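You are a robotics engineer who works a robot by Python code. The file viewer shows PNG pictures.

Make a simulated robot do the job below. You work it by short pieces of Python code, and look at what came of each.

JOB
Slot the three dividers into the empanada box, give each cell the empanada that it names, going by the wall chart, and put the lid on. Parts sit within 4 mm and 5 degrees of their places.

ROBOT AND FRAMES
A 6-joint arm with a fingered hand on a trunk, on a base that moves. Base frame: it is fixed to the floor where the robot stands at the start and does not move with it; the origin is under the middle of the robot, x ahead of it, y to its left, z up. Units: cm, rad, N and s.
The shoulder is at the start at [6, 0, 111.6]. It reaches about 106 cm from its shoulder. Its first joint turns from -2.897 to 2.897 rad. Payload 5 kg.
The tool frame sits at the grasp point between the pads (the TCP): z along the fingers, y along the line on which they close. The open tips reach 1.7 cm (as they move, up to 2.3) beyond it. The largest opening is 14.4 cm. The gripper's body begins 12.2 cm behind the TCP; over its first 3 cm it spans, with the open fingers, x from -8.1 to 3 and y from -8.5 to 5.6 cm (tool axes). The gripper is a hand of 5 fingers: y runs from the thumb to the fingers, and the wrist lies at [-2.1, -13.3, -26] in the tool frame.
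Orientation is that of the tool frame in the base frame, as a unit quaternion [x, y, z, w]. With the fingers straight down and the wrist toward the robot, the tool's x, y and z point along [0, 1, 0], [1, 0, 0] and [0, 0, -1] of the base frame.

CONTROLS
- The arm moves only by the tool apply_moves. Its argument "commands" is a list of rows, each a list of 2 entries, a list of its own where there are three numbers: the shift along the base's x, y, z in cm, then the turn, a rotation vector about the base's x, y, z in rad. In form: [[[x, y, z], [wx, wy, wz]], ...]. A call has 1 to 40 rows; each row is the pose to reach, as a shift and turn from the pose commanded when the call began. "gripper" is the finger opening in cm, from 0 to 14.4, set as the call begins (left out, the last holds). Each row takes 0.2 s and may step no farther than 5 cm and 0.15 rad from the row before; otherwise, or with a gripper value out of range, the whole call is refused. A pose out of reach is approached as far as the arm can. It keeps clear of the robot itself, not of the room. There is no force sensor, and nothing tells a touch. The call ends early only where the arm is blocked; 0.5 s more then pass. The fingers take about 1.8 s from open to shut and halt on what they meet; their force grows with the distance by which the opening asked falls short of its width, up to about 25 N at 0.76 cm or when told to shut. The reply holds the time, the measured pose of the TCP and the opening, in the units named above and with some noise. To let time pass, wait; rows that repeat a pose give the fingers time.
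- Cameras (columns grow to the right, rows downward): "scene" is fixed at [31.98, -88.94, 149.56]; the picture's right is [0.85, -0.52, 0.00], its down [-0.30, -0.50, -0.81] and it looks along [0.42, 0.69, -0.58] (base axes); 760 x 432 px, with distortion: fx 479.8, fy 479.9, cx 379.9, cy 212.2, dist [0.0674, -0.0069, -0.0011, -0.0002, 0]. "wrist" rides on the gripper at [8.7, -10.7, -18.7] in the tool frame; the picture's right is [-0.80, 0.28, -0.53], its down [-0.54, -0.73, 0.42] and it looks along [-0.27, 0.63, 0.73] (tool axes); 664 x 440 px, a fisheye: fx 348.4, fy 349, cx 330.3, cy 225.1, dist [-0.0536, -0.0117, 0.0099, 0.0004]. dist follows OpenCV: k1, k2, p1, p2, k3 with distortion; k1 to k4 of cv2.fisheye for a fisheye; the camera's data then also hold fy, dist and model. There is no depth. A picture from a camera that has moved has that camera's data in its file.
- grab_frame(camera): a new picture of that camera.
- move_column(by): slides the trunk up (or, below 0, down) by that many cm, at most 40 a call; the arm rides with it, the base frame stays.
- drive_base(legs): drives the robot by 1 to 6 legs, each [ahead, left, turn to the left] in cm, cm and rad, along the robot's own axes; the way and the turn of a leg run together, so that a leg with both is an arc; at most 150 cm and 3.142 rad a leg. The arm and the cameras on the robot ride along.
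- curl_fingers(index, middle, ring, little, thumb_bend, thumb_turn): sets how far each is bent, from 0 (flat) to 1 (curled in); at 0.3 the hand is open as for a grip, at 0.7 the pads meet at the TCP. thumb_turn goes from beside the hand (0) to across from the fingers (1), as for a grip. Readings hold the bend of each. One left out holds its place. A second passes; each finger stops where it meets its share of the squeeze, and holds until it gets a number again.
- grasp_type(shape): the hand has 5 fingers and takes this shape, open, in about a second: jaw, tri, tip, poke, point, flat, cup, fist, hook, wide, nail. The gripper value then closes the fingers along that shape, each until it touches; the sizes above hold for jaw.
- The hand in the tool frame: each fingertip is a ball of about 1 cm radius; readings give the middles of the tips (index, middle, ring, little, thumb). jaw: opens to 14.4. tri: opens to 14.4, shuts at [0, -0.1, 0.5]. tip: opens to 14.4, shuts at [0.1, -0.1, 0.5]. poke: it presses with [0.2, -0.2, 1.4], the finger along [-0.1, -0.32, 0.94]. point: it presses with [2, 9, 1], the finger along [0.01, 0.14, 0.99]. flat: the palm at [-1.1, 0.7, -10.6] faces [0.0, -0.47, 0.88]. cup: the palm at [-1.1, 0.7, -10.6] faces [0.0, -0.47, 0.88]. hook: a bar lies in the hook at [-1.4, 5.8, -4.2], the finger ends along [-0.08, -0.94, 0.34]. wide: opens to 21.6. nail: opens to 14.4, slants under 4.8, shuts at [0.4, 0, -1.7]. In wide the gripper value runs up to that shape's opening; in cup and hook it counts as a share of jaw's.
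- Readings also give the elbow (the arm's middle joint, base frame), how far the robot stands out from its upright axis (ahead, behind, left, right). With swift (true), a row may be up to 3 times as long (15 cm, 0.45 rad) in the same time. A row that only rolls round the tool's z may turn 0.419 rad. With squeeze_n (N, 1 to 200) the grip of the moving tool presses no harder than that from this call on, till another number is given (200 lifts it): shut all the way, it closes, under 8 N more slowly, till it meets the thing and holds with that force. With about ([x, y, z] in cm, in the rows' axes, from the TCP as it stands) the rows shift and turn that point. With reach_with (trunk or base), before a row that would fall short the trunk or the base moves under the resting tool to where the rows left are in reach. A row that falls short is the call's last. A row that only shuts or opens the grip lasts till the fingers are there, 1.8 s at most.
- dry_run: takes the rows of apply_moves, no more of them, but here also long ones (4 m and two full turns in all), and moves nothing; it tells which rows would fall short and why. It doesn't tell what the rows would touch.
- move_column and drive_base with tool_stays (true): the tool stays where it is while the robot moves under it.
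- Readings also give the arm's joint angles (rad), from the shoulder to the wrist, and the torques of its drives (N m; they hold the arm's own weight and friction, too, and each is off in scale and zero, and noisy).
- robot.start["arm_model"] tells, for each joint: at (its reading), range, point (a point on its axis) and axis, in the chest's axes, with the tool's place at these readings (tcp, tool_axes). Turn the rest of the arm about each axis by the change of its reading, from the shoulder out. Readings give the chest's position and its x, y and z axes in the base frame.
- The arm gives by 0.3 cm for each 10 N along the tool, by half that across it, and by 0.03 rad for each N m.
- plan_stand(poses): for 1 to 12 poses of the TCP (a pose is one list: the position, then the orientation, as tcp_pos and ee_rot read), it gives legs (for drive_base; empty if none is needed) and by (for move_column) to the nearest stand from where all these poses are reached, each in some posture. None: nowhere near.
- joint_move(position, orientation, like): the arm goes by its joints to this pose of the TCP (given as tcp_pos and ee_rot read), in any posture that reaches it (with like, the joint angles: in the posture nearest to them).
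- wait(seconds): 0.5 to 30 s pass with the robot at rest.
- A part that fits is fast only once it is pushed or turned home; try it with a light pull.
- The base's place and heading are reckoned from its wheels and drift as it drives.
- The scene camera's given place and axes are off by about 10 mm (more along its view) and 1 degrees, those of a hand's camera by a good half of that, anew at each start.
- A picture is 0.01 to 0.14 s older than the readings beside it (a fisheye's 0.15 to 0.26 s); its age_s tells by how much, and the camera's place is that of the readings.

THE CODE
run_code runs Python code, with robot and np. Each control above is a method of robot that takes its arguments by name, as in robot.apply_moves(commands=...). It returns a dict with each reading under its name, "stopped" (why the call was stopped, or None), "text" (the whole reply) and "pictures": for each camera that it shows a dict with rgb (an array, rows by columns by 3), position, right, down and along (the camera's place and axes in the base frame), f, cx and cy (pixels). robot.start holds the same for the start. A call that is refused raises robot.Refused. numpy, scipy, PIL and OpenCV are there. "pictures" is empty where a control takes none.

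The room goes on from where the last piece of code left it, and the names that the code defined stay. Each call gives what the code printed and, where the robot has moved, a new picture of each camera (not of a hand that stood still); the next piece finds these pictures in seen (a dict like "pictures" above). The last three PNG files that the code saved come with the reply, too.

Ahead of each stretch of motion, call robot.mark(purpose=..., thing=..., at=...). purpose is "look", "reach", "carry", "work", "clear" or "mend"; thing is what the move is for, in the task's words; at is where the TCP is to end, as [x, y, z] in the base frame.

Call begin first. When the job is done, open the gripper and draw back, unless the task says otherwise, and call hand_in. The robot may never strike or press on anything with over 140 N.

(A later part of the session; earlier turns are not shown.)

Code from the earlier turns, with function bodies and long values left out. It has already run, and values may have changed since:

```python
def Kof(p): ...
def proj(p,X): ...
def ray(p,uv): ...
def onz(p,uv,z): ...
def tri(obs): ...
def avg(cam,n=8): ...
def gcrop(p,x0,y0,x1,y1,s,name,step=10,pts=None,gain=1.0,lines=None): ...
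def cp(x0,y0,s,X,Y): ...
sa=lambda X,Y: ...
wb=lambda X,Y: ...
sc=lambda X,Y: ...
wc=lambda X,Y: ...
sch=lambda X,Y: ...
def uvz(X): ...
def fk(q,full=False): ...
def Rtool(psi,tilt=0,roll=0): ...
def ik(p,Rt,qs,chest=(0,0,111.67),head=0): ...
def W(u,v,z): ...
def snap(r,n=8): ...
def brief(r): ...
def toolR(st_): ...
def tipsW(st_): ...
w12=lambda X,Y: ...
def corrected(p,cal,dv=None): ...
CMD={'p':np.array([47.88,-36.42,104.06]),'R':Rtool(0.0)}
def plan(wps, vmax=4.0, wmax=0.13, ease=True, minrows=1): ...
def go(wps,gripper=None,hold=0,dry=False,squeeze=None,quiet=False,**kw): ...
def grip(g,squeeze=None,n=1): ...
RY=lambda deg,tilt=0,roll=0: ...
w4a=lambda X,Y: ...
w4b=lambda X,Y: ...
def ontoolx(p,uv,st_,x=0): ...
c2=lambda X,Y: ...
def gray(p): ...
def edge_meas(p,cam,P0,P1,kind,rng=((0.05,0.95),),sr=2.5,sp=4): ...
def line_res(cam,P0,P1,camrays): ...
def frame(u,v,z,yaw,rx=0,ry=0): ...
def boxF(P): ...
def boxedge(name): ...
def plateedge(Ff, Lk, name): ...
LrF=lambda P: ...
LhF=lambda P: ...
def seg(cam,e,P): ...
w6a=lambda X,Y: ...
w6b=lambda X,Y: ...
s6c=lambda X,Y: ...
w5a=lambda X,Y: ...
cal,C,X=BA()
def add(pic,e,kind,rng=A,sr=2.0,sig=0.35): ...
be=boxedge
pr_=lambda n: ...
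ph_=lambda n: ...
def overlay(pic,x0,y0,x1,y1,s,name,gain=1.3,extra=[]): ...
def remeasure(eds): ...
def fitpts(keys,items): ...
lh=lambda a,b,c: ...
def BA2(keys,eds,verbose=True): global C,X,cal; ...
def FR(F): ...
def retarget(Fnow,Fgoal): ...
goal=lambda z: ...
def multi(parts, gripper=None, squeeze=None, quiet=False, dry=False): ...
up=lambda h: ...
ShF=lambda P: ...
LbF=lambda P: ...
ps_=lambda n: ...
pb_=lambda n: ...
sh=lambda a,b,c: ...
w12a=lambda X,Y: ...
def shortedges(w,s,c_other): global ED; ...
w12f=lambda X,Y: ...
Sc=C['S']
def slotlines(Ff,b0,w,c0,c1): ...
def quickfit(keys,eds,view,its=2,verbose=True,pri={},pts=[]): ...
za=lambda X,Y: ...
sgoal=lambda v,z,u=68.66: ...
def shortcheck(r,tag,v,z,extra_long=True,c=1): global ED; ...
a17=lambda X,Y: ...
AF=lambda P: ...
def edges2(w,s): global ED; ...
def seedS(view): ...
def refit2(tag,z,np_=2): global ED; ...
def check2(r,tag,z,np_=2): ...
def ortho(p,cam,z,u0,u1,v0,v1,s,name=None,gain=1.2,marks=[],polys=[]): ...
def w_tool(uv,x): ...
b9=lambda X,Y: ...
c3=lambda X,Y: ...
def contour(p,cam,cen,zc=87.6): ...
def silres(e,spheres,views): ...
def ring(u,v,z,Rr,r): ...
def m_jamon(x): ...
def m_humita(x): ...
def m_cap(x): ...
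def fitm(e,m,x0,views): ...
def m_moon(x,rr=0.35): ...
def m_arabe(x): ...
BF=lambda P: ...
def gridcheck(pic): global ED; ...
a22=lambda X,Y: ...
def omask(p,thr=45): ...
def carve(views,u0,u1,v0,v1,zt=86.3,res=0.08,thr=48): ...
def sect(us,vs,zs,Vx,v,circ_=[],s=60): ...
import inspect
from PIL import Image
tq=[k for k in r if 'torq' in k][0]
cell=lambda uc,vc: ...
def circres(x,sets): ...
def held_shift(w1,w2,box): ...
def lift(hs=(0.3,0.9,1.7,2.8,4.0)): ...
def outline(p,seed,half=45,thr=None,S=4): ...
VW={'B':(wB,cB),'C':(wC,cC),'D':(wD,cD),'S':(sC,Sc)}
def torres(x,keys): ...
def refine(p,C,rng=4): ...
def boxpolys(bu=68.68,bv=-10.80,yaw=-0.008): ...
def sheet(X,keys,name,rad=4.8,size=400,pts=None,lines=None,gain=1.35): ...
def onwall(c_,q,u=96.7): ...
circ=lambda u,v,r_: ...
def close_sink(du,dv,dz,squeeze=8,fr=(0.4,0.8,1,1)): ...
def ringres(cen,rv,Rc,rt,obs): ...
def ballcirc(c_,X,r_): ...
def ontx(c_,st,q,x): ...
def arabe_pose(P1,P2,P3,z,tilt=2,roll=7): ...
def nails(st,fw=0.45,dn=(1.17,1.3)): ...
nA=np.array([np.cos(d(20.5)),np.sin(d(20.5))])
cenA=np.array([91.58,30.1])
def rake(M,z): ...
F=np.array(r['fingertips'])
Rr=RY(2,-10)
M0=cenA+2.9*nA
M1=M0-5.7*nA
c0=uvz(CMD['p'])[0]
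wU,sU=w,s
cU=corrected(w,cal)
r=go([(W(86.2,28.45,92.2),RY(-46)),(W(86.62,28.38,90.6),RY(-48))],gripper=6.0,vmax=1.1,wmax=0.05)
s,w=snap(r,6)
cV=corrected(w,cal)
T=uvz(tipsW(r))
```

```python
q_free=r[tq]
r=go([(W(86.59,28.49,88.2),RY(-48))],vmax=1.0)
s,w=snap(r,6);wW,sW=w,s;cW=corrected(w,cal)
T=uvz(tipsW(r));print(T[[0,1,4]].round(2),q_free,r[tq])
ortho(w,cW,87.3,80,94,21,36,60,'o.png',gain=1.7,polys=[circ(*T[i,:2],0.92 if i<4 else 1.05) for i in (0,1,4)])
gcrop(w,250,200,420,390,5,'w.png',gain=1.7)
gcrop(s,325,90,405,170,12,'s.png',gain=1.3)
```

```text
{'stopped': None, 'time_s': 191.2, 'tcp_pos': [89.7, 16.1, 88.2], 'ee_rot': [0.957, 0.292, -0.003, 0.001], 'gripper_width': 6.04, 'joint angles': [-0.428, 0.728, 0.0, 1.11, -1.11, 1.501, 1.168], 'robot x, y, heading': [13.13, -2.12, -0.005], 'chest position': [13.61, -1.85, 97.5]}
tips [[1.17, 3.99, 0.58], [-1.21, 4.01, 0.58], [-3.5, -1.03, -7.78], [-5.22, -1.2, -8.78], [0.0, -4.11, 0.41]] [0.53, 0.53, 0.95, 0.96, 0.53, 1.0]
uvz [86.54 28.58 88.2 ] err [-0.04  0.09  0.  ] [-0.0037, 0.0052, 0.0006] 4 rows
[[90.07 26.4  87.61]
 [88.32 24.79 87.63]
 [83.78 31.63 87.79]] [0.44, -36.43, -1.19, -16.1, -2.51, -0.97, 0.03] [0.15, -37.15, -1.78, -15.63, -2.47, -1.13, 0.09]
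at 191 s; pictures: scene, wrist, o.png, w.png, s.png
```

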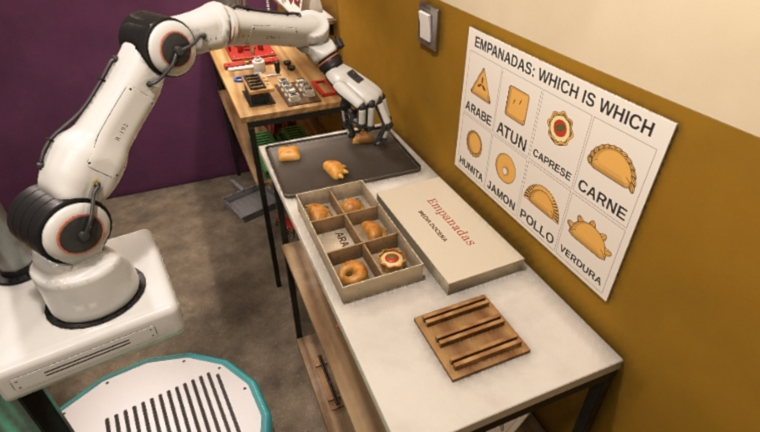

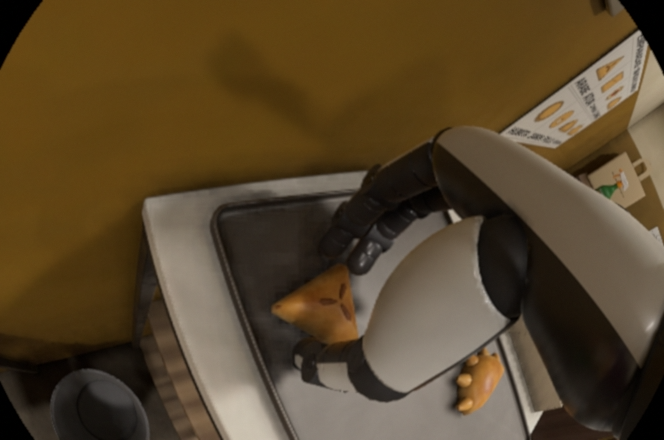

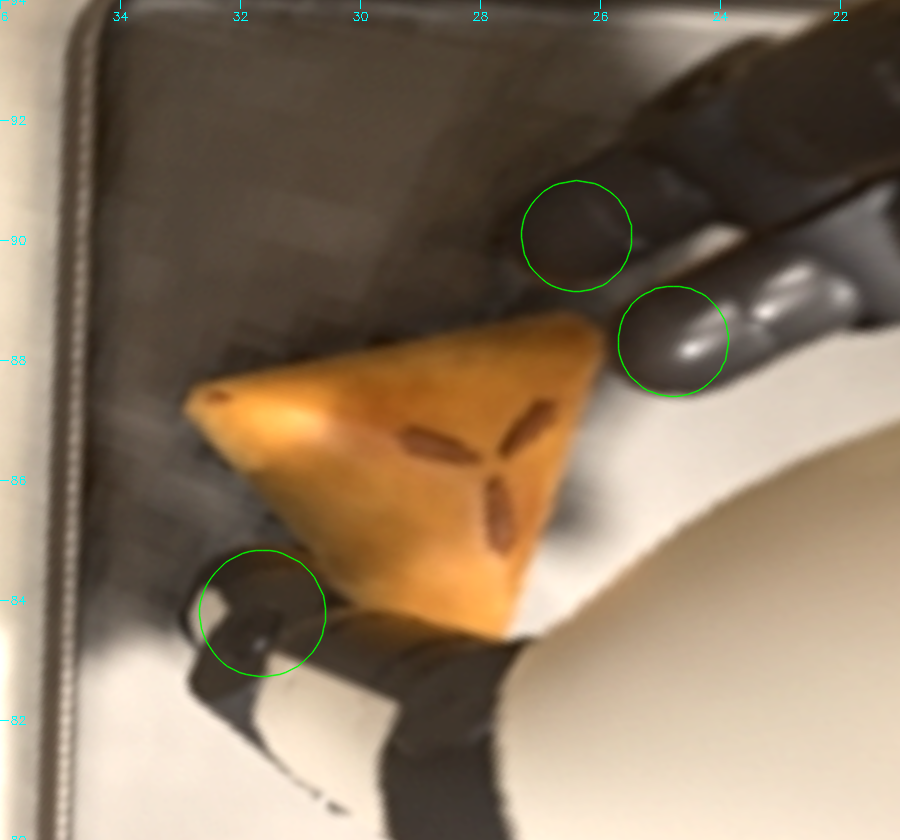

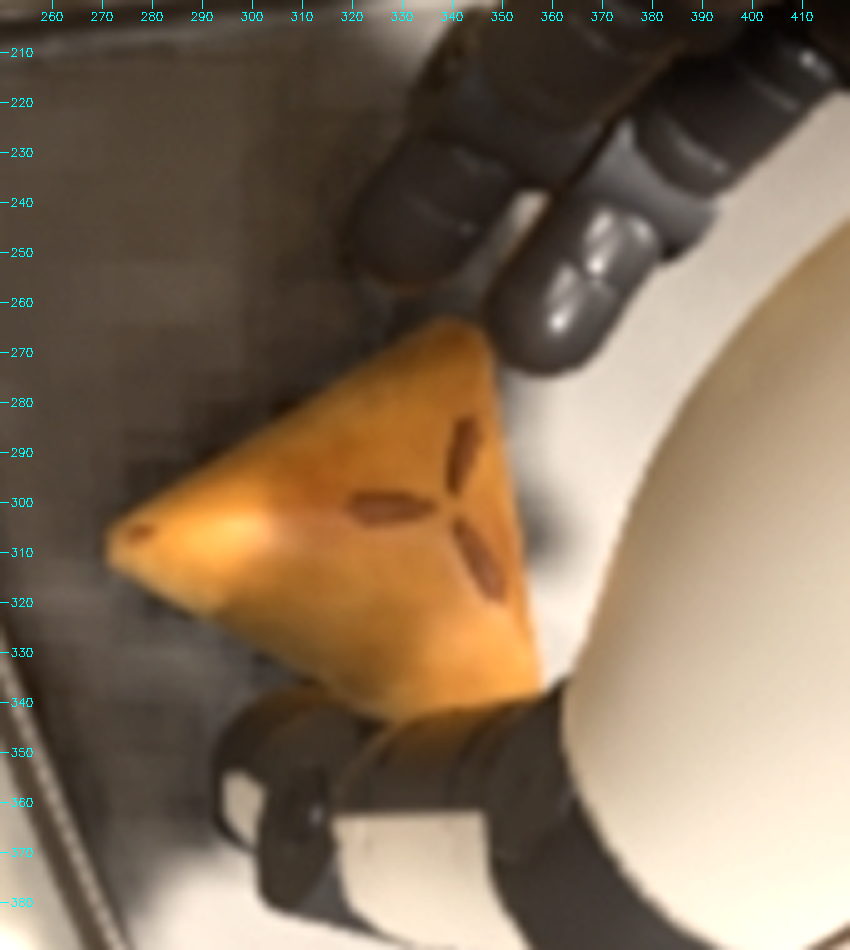

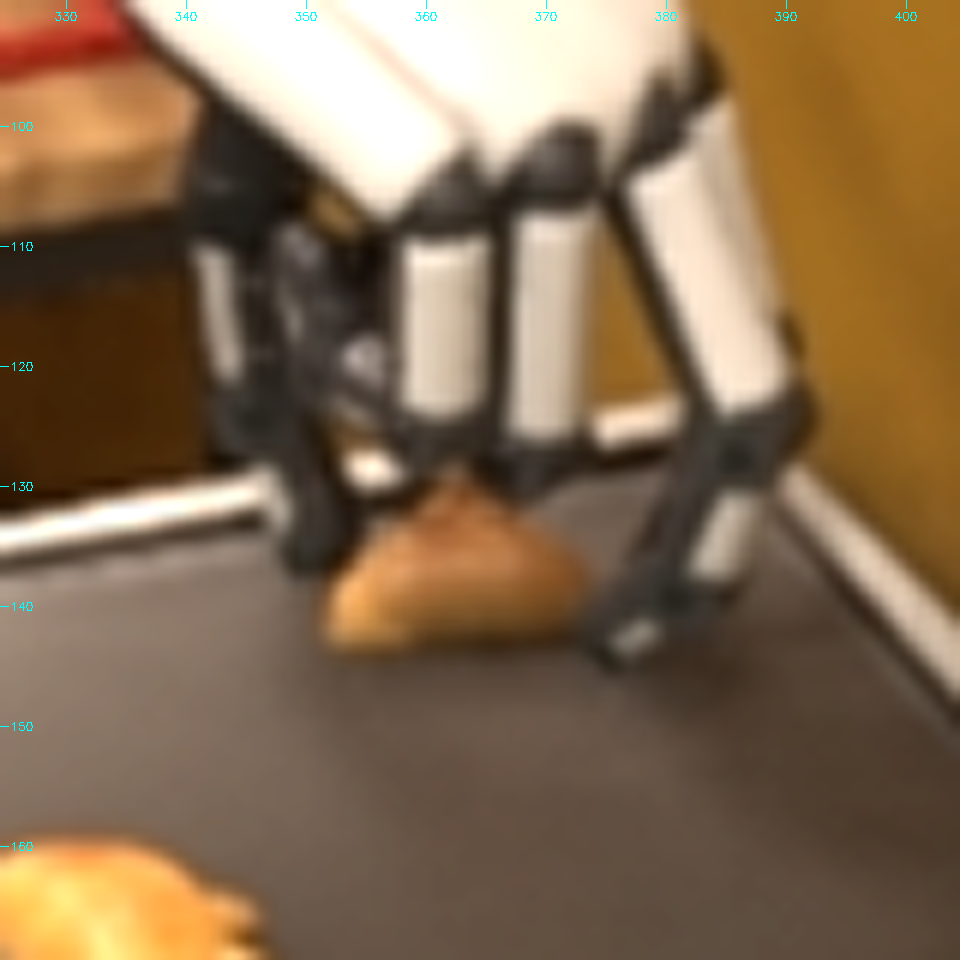

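```python
rows=[[[0,0,z],[0,0,0]] for z in (-0.06,-0.08,-0.08,-0.08)]
r=robot.apply_moves(commands=rows,gripper=3.2,squeeze_n=8);CMD['p']=CMD['p']+[0,0,-0.08]
brief(r);print(r[tq])
r=robot.wait(seconds=1.0);brief(r);print(uvz(np.array(r['tcp_pos'])),r[tq],uvz(tipsW(r))[[0,1,4]].round(2).tolist())
s,w=snap(r,6);wX,sX=w,s;cX=corrected(w,cal)
T=uvz(tipsW(r))
ortho(w,cX,87.3,80,94,21,36,60,'o.png',gain=1.7,polys=[circ(*T[i,:2],0.92 if i<4 else 1.05) for i in (0,1,4)])
gcrop(w,250,200,420,390,5,'w.png',gain=1.7)
gcrop(s,325,90,405,170,12,'s.png',gain=1.3)
```

```text
{'stopped': None, 'time_s': 192.8, 'tcp_pos': [89.78, 16.03, 88.17], 'ee_rot': [0.957, 0.292, -0.003, 0.002], 'gripper_width': 4.16, 'joint angles': [-0.428, 0.728, 0.0, 1.108, -1.11, 1.503, 1.168], 'robot x, y, heading': [13.12, -2.12, -0.005], 'chest position': [13.6, -1.85, 97.5]}
tips [[1.33, 2.92, 0.56], [-1.29, 2.99, 0.49], [-3.49, -0.91, -9.07], [-5.25, -0.9, -9.76], [-0.01, -3.17, 0.38]] [0.59, 0.59, 1.0, 1.0, 0.58, 1.0]
[1.03, -35.25, -2.14, -14.88, -2.33, -0.93, 0.15]
{'stopped': None, 'time_s': 193.8, 'tcp_pos': [89.78, 16.04, 88.17], 'ee_rot': [0.957, 0.292, -0.003, 0.001], 'gripper_width': 3.95, 'joint angles': [-0.428, 0.728, 0.0, 1.108, -1.11, 1.503, 1.168], 'robot x, y, heading': [13.13, -2.12, -0.005], 'chest position': [13.6, -1.85, 97.5]}
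tips [[1.33, 2.92, 0.56], [-1.3, 2.91, 0.48], [-3.55, -0.58, -9.29], [-5.3, -0.85, -9.96], [-0.01, -3.17, 0.38]] [0.59, 0.6, 1.0, 1.0, 0.59, 1.0]
[[86.62 28.53 88.17]] [0.69, -35.16, -1.36, -14.99, -2.26, -0.89, 0.08] [[89.56, 27.25, 87.6], [87.61, 25.5, 87.7], [84.49, 30.88, 87.79]]
at 194 s; pictures: scene, wrist, o.png, w.png, s.png
```

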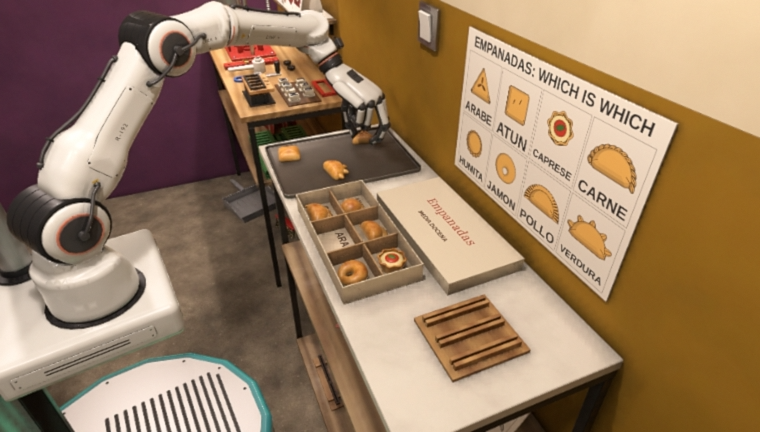

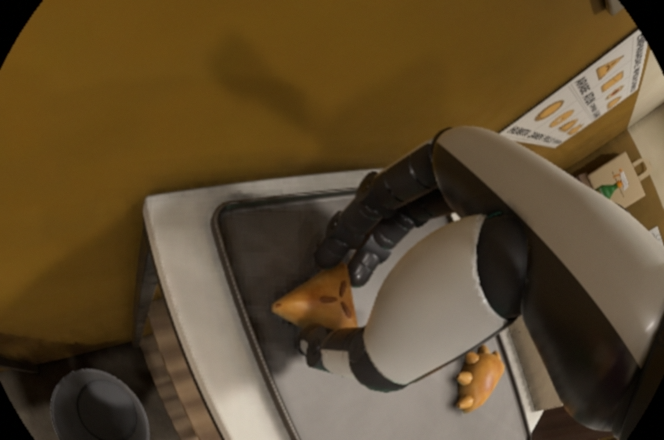

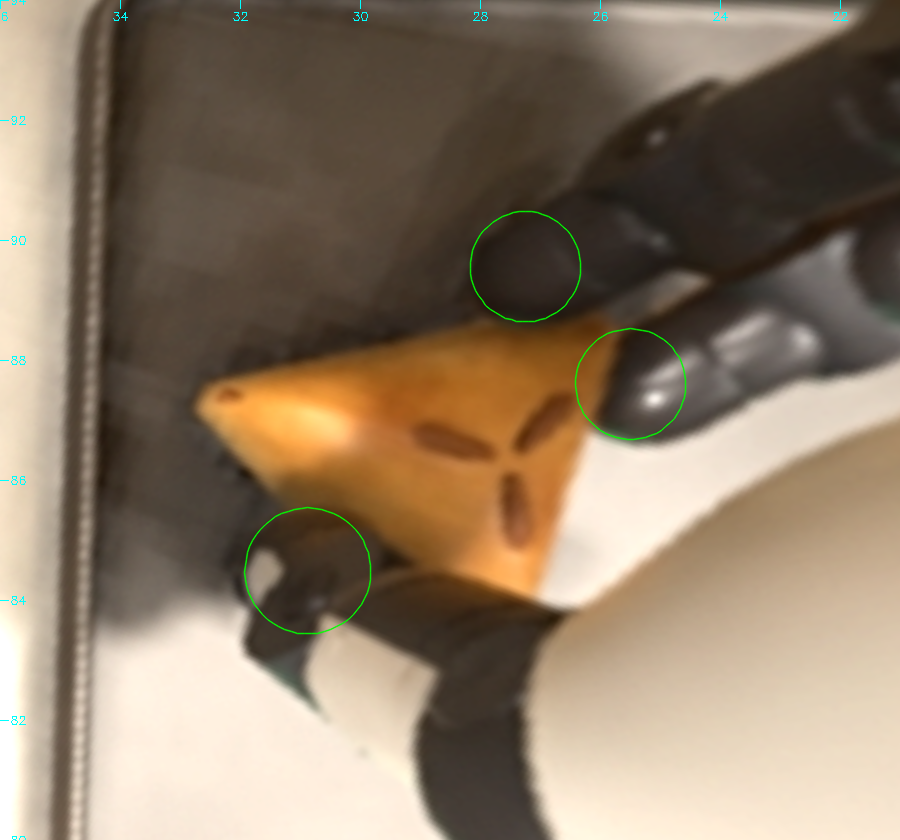

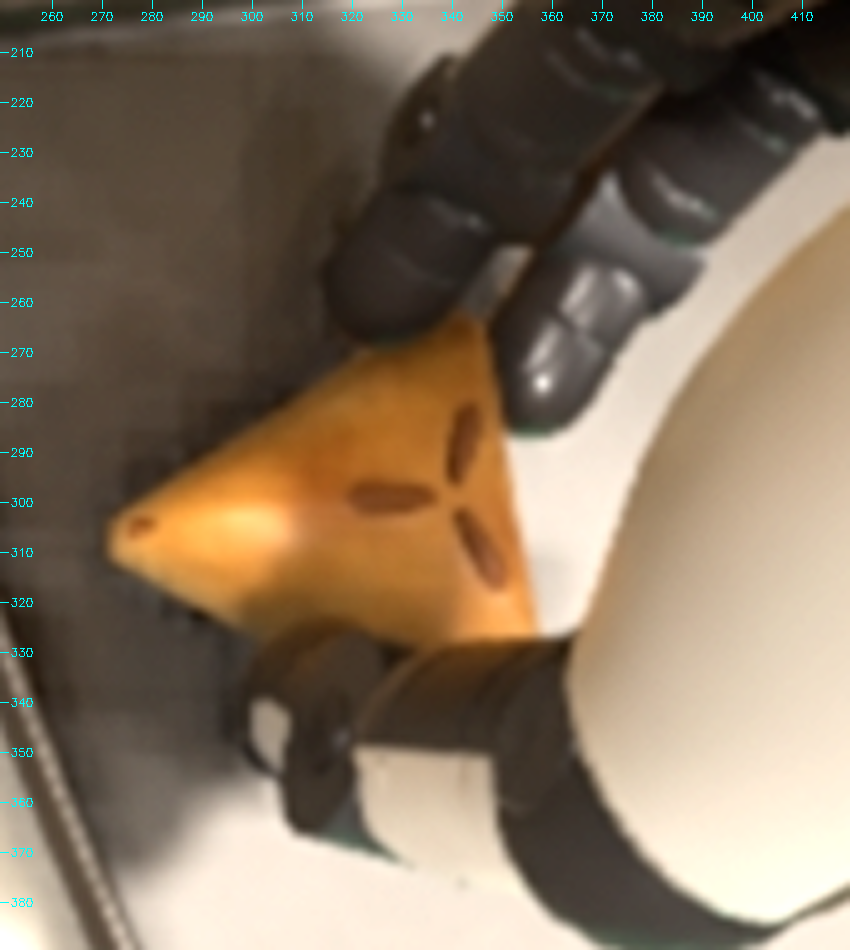

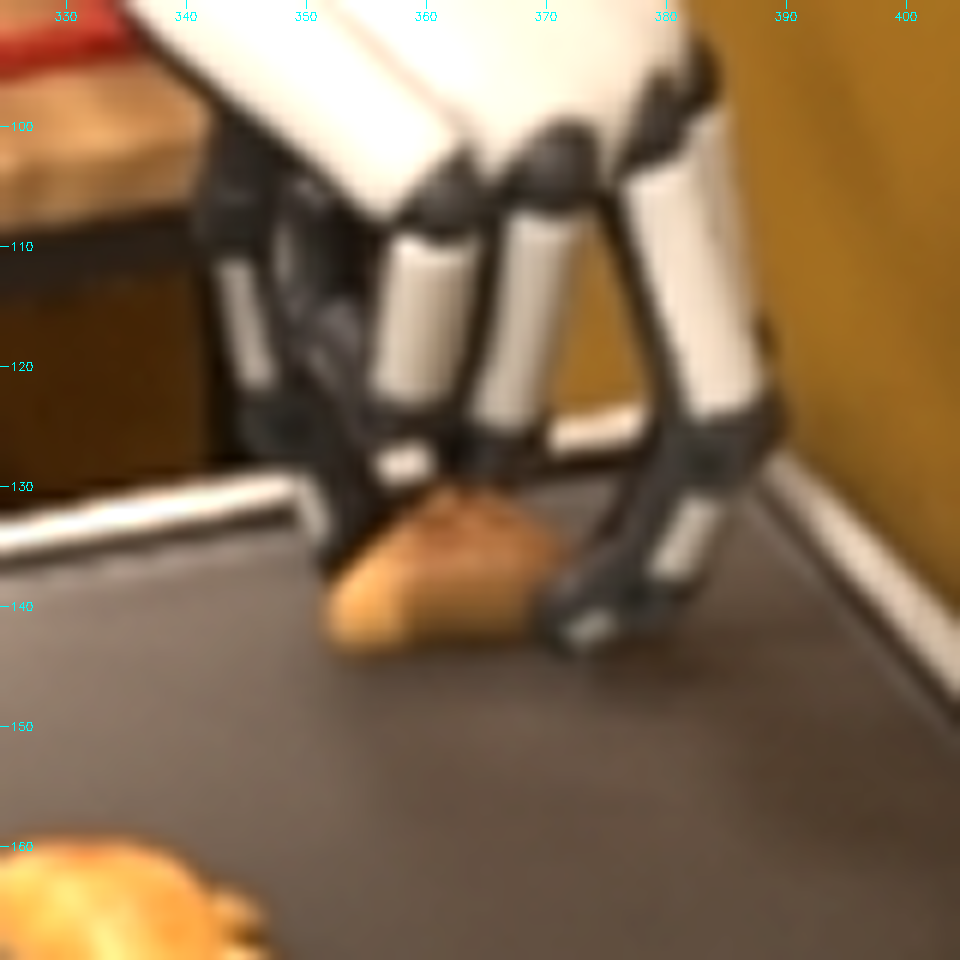

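```python
robot.mark(purpose='carry',thing='arabe empanada',at=[float(x) for x in W(65.7,-10.9,91.4)])
r=robot.apply_moves(commands=[[[0,0,h],[0,0,0]] for h in (0.2,0.5,1.1,2.0)],gripper=2.2,squeeze_n=8);CMD['p']=CMD['p']+[0,0,2.0];brief(r)
s,w=snap(r,6)
print(held_shift(wX,w,(265,255,362,335)),r[tq])
wY,sY=w,s;cY=corrected(w,cal)
gcrop(w,250,200,420,390,5,'w.png',gain=1.7)
gcrop(s,325,90,405,170,12,'s.png',gain=1.3)
```

```text
{'stopped': None, 'time_s': 195.2, 'tcp_pos': [89.62, 16.09, 90.01], 'ee_rot': [0.957, 0.292, -0.002, 0.001], 'gripper_width': 3.93, 'joint angles': [-0.428, 0.716, 0.0, 1.084, -1.117, 1.539, 1.127], 'robot x, y, heading': [13.13, -2.12, -0.005], 'chest position': [13.6, -1.85, 97.49]}
tips [[1.33, 2.92, 0.56], [-1.3, 2.91, 0.48], [-3.55, -0.58, -9.29], [-5.3, -0.85, -9.96], [-0.01, -2.92, 0.4]] [0.59, 0.59, 1.0, 1.0, 0.59, 1.0]
(np.int64(0), np.int64(0), 0.9817371964454651) [0.38, -36.49, -1.83, -16.34, -2.58, -1.0, 0.03]
at 195 s; pictures: scene, wrist, w.png, s.png
```

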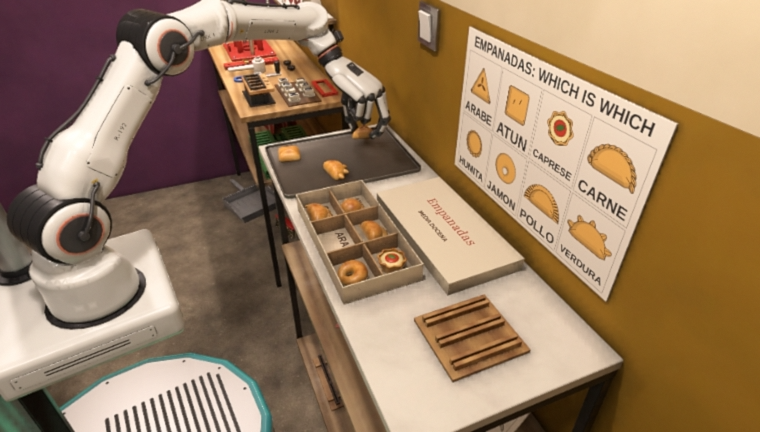

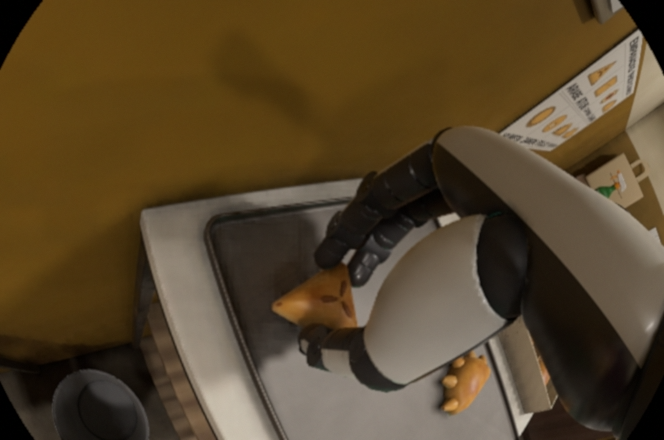

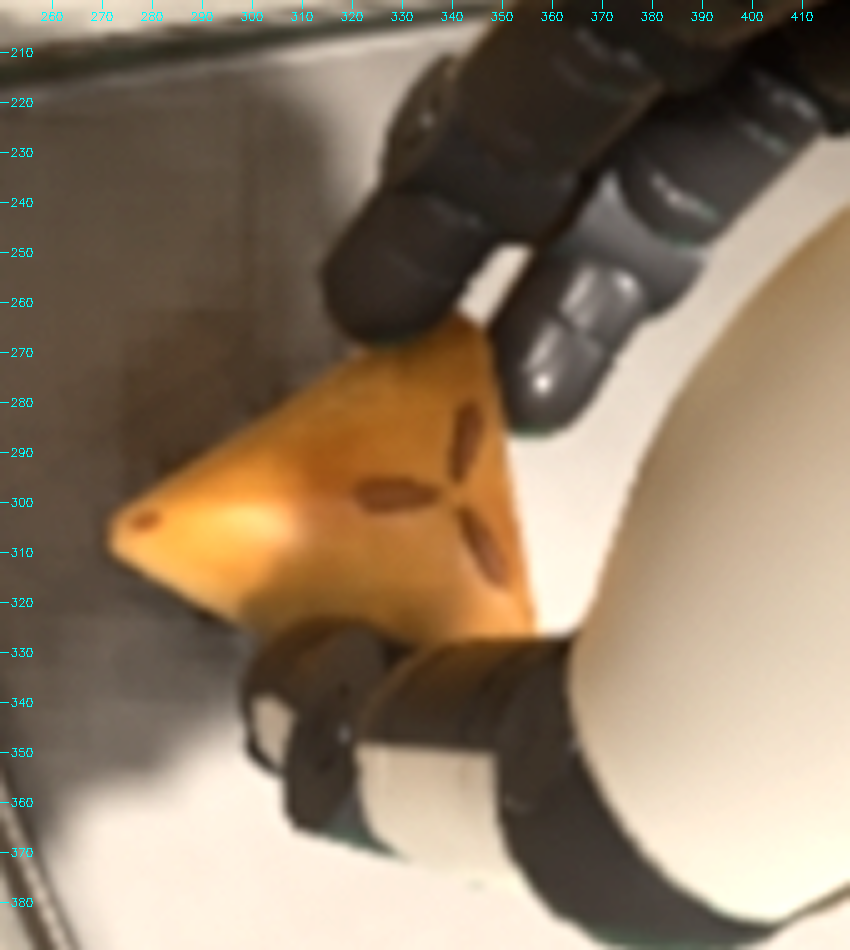

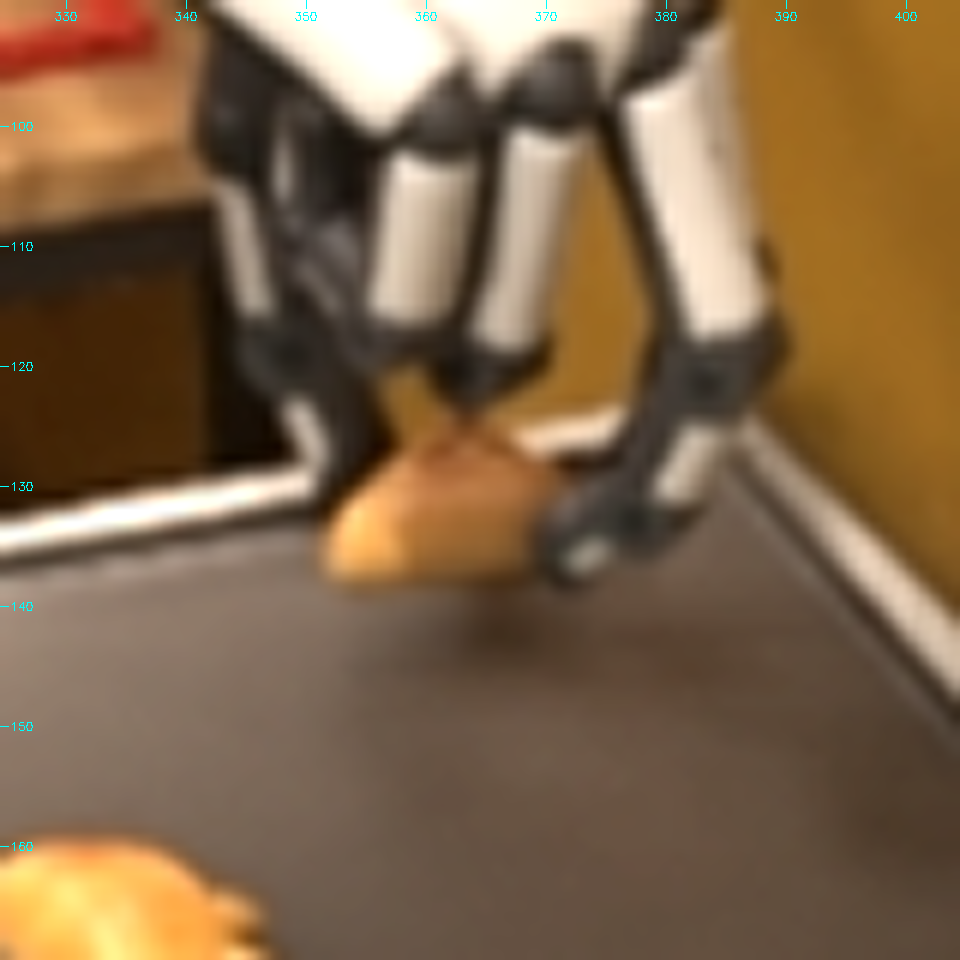

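```python
tgt=W(65.7,-10.9,92.3)
robot.mark(purpose='carry',thing='arabe empanada',at=[float(x) for x in W(65.7,-10.9,91.45)])
r=multi([([(W(85.6,26.7,92.6),RY(-49)),(W(82.5,21,94.0),RY(-51)),(W(67.5,-7.6,94.0),RY(-60.5)),(tgt,RY(-61))],dict(vmax=3.0))])
s,w=snap(r,8)
T=uvz(tipsW(r))
print(held_shift(wY,w,(265,255,362,335)),r[tq],T[[0,1,4]].round(2).tolist())
cw=corrected(w,cal);zt=r['tcp_pos'][2]
Image.fromarray(np.hstack([ortho(w,cw,z,58.5,71.5,-17.5,-3.5,42,None,gain=1.4,polys=[[(61.12,-5.79),(68.45,-5.79),(68.45,-15.65),(61.12,-15.7),(61.12,-5.79)]]) for z in (89.9,zt-1.55)])).save('o.png')
gcrop(s,290,170,390,270,9,'s.png',gain=1.2)
```

```text
{'stopped': None, 'time_s': 199.7, 'tcp_pos': [63.39, -20.02, 92.32], 'ee_rot': [0.983, 0.182, 0.0, -0.001], 'gripper_width': 3.81, 'joint angles': [0.173, -0.133, 0.0, 2.164, -1.005, 1.04, 1.161], 'robot x, y, heading': [13.13, -2.12, -0.005], 'chest position': [13.48, -2.04, 97.56]}
tips [[1.33, 2.92, 0.56], [-1.3, 2.91, 0.48], [-3.55, -0.58, -9.29], [-5.3, -0.85, -9.96], [-0.01, -2.92, 0.4]] [0.59, 0.6, 1.0, 1.0, 0.59, 1.0]
uvz [ 65.58 -10.89  92.32] err [-0.12  0.03  0.02] [0.002, 0.0004, 0.0014] 17 rows
(np.int64(1), np.int64(0), 0.9402614235877991) [0.16, -16.94, -1.47, -15.71, -2.0, -0.9, 0.2] [[68.16, -12.79, 91.75], [65.86, -14.06, 91.83], [64.15, -8.34, 91.93]]
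at 200 s; pictures: scene, wrist, o.png, s.png
```

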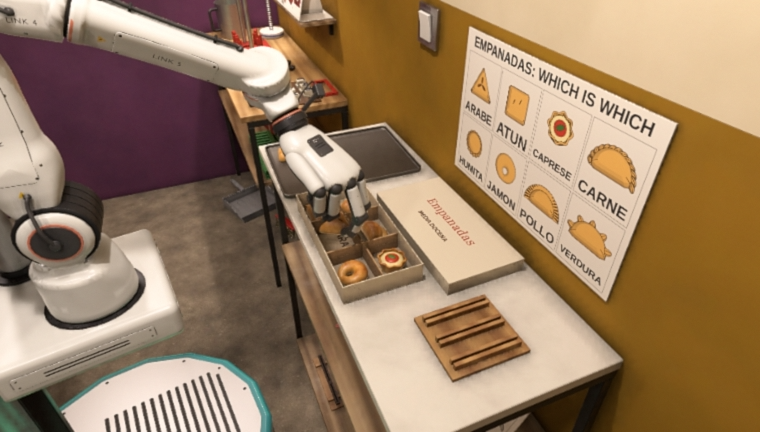

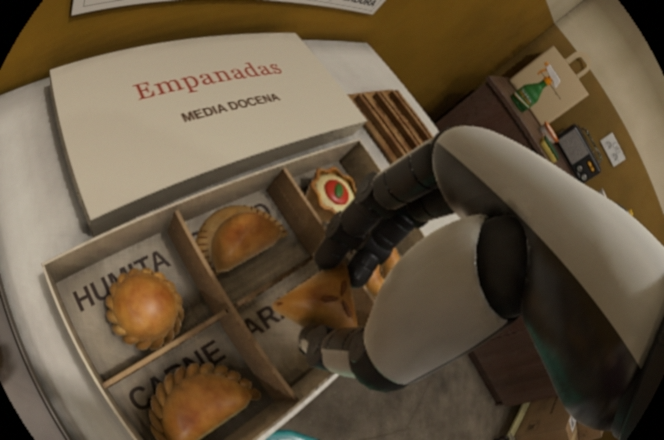

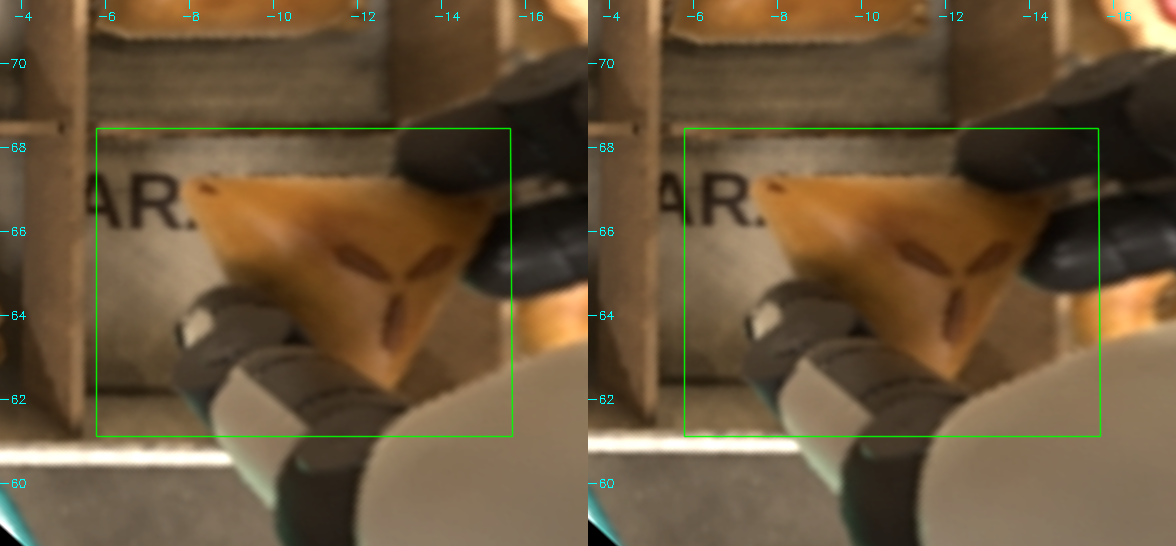

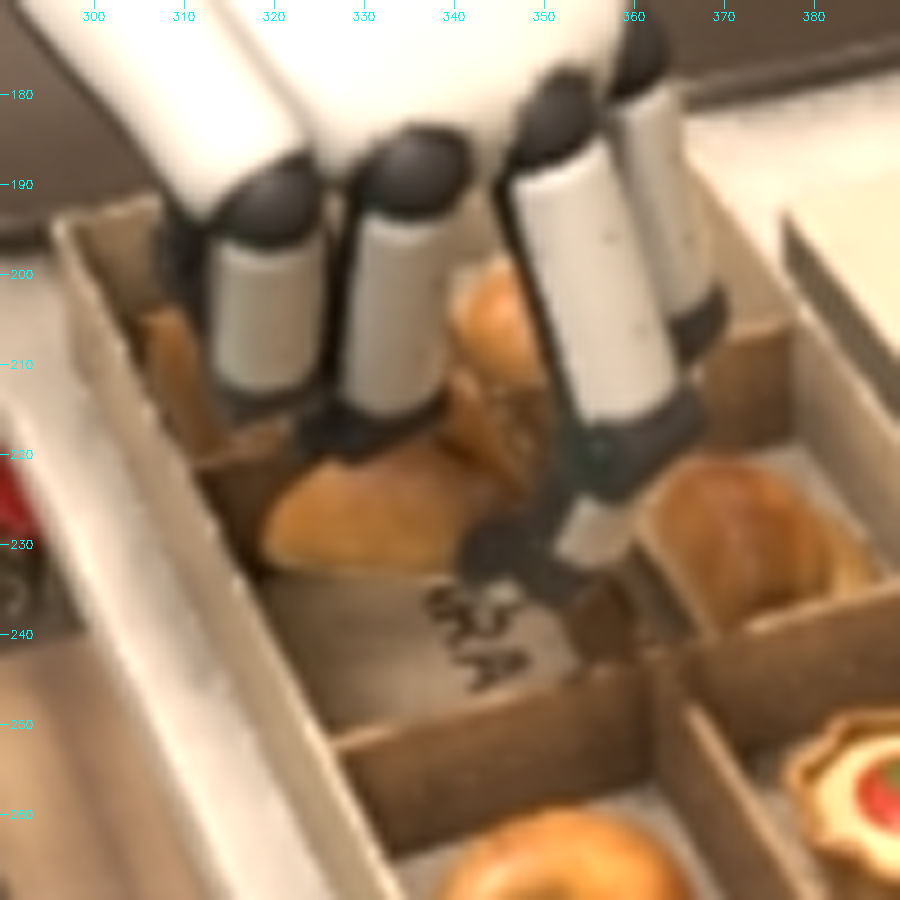

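```python
r=go([(W(65.82,-10.85,91.48),RY(-61))],vmax=0.6)
print(r[tq],uvz(tipsW(r))[[0,1,4]].round(2).tolist())
robot.mark(purpose='clear',thing='arabe empanada',at=[float(x) for x in CMD['p']])
r=grip(4.9,n=3)
s,w=snap(r,4)
print(r[tq],uvz(tipsW(r))[[0,1,4]].round(2).tolist())
gcrop(w,220,200,420,420,4,'w.png',gain=1.6)
gcrop(s,290,170,390,270,9,'s.png',gain=1.2)
```

```text
{'stopped': None, 'time_s': 200.5, 'tcp_pos': [63.63, -19.92, 91.57], 'ee_rot': [0.983, 0.182, 0.0, -0.001], 'gripper_width': 3.81, 'joint angles': [0.169, -0.119, 0.0, 2.173, -1.014, 1.023, 1.19], 'robot x, y, heading': [13.13, -2.12, -0.005], 'chest position': [13.47, -2.04, 97.56]}
tips [[1.33, 2.92, 0.56], [-1.3, 2.91, 0.48], [-3.55, -0.58, -9.29], [-5.3, -0.85, -9.96], [-0.01, -2.92, 0.4]] [0.59, 0.6, 1.0, 1.0, 0.59, 1.0]
uvz [ 65.8  -10.76  91.57] err [-0.    0.1   0.09] [0.002, 0.0004, 0.0014] 2 rows
[0.72, -15.63, -1.88, -15.1, -1.79, -0.92, 0.12] [[68.38, -12.66, 91.0], [66.08, -13.93, 91.08], [64.37, -8.21, 91.18]]
{'stopped': None, 'time_s': 202.0, 'tcp_pos': [63.63, -19.94, 91.6], 'ee_rot': [0.983, 0.182, 0.0, 0.0], 'gripper_width': 5.0, 'joint angles': [0.169, -0.12, 0.0, 2.173, -1.014, 1.021, 1.19], 'robot x, y, heading': [13.13, -2.12, -0.005], 'chest position': [13.46, -2.04, 97.56]}
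tips [[1.19, 3.51, 0.66], [-1.22, 3.47, 0.46], [-3.56, -1.02, -7.86], [-5.21, -1.19, -8.78], [0.04, -3.56, 0.37]] [0.56, 0.56, 0.95, 0.96, 0.55, 1.0]
[0.5, -16.87, -1.89, -14.53, -1.74, -0.84, 0.06] [[68.55, -13.26, 90.94], [66.43, -14.4, 91.14], [64.11, -7.64, 91.23]]
at 202 s; pictures: scene, wrist, w.png, s.png
```

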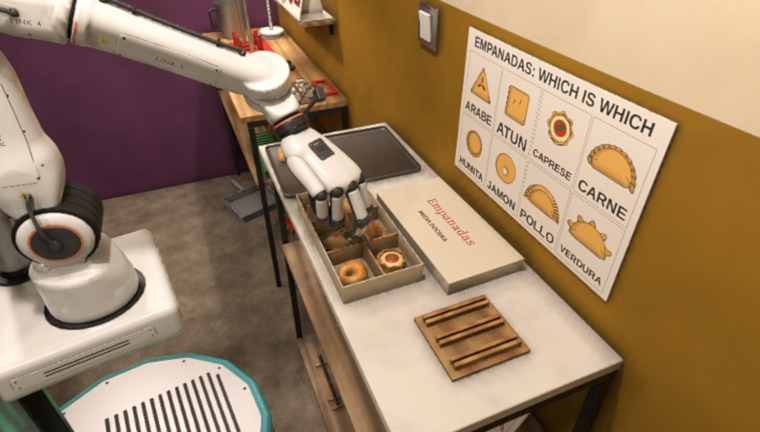

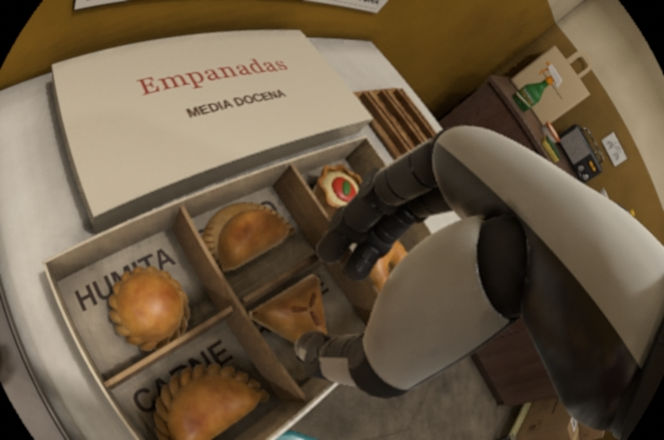

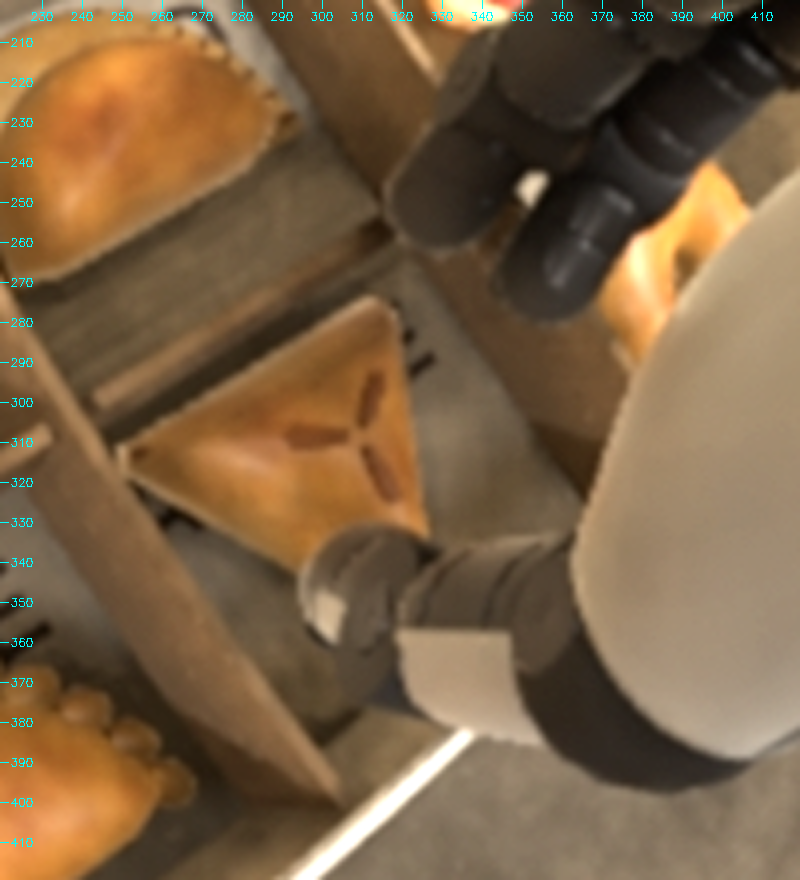

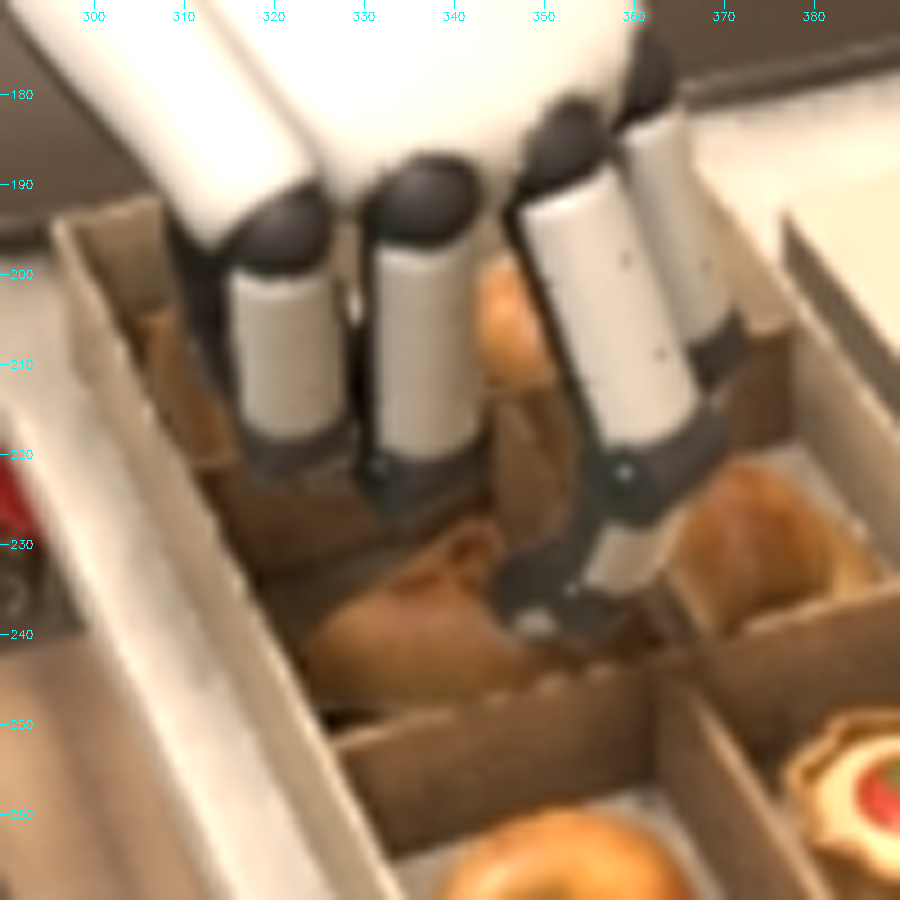

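```python
wZ,sZ=w,s
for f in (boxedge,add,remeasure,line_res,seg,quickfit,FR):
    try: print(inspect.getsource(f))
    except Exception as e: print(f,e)
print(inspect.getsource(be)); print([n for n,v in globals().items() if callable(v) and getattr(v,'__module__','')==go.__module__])
gcrop(wZ,30,10,400,270,3,'a.png',gain=1.2,step=20)
gcrop(sZ,360,165,540,305,6,'b.png',gain=1.0)
```

```text
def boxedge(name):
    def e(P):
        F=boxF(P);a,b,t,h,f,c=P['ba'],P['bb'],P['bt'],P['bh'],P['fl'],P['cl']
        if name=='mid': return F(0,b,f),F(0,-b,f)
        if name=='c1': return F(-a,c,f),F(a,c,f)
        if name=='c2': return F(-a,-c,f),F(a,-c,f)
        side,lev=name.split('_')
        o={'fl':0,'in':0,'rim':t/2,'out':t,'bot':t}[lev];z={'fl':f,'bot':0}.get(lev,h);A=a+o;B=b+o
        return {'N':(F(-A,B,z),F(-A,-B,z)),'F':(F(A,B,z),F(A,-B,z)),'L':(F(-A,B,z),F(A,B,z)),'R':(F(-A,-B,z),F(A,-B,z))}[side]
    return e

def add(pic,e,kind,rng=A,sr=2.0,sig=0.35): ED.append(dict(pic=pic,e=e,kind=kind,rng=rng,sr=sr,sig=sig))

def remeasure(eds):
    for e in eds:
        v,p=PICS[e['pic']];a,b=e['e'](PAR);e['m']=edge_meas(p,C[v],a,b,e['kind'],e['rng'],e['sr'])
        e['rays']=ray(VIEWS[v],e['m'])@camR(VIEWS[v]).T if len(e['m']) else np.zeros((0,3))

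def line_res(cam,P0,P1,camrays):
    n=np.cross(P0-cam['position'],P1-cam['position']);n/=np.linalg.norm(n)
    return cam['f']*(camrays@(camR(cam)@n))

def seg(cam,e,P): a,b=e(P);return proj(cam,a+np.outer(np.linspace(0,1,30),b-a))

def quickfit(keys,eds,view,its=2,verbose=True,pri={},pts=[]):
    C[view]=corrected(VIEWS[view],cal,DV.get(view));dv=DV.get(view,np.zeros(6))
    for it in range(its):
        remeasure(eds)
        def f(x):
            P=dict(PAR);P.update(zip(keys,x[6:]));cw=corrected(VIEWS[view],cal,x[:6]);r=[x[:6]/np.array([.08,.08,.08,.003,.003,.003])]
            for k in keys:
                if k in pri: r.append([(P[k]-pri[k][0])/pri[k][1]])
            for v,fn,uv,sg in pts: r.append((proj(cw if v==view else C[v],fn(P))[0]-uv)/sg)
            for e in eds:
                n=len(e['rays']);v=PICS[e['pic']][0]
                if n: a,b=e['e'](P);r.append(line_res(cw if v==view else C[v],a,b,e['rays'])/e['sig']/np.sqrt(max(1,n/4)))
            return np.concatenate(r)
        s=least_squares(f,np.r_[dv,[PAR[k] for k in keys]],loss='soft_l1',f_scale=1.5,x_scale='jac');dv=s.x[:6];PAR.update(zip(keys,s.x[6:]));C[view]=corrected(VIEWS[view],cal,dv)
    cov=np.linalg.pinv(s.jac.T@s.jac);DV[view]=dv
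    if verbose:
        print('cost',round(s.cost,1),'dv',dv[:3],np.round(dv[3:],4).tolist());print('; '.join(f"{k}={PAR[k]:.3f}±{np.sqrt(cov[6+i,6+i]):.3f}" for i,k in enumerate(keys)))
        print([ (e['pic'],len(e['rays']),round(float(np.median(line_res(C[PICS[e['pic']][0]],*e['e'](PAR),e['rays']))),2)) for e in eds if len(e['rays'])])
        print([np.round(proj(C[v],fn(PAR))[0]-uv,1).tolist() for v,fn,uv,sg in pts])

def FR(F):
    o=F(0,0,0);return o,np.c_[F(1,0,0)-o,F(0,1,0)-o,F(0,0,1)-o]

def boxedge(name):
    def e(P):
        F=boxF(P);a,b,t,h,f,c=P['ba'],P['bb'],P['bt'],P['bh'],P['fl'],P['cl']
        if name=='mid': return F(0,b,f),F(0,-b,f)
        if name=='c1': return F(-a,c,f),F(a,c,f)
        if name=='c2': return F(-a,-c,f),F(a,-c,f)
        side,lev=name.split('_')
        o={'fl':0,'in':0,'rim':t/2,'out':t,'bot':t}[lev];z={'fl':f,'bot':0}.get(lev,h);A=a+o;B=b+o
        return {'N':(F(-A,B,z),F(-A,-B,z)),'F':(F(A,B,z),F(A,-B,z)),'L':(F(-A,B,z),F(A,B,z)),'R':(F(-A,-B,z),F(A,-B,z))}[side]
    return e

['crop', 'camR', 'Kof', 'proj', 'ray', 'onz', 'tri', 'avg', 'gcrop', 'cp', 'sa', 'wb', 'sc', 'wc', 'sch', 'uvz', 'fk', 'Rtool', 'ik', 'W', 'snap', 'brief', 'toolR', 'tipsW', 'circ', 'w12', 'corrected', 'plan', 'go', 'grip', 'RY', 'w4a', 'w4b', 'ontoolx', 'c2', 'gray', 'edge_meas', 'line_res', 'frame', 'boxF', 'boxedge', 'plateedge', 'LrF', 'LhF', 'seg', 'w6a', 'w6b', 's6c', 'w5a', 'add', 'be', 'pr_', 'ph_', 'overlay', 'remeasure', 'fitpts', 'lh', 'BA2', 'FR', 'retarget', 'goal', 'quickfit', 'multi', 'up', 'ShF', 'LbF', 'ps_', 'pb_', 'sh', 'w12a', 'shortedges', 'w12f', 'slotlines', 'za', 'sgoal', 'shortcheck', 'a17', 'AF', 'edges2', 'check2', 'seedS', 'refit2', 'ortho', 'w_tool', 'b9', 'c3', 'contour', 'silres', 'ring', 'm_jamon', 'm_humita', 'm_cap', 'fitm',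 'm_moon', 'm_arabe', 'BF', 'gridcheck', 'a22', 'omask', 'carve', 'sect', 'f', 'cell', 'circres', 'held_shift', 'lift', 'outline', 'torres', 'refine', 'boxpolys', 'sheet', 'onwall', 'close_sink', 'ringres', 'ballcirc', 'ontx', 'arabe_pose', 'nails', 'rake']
at 202 s; pictures: a.png, b.png
```

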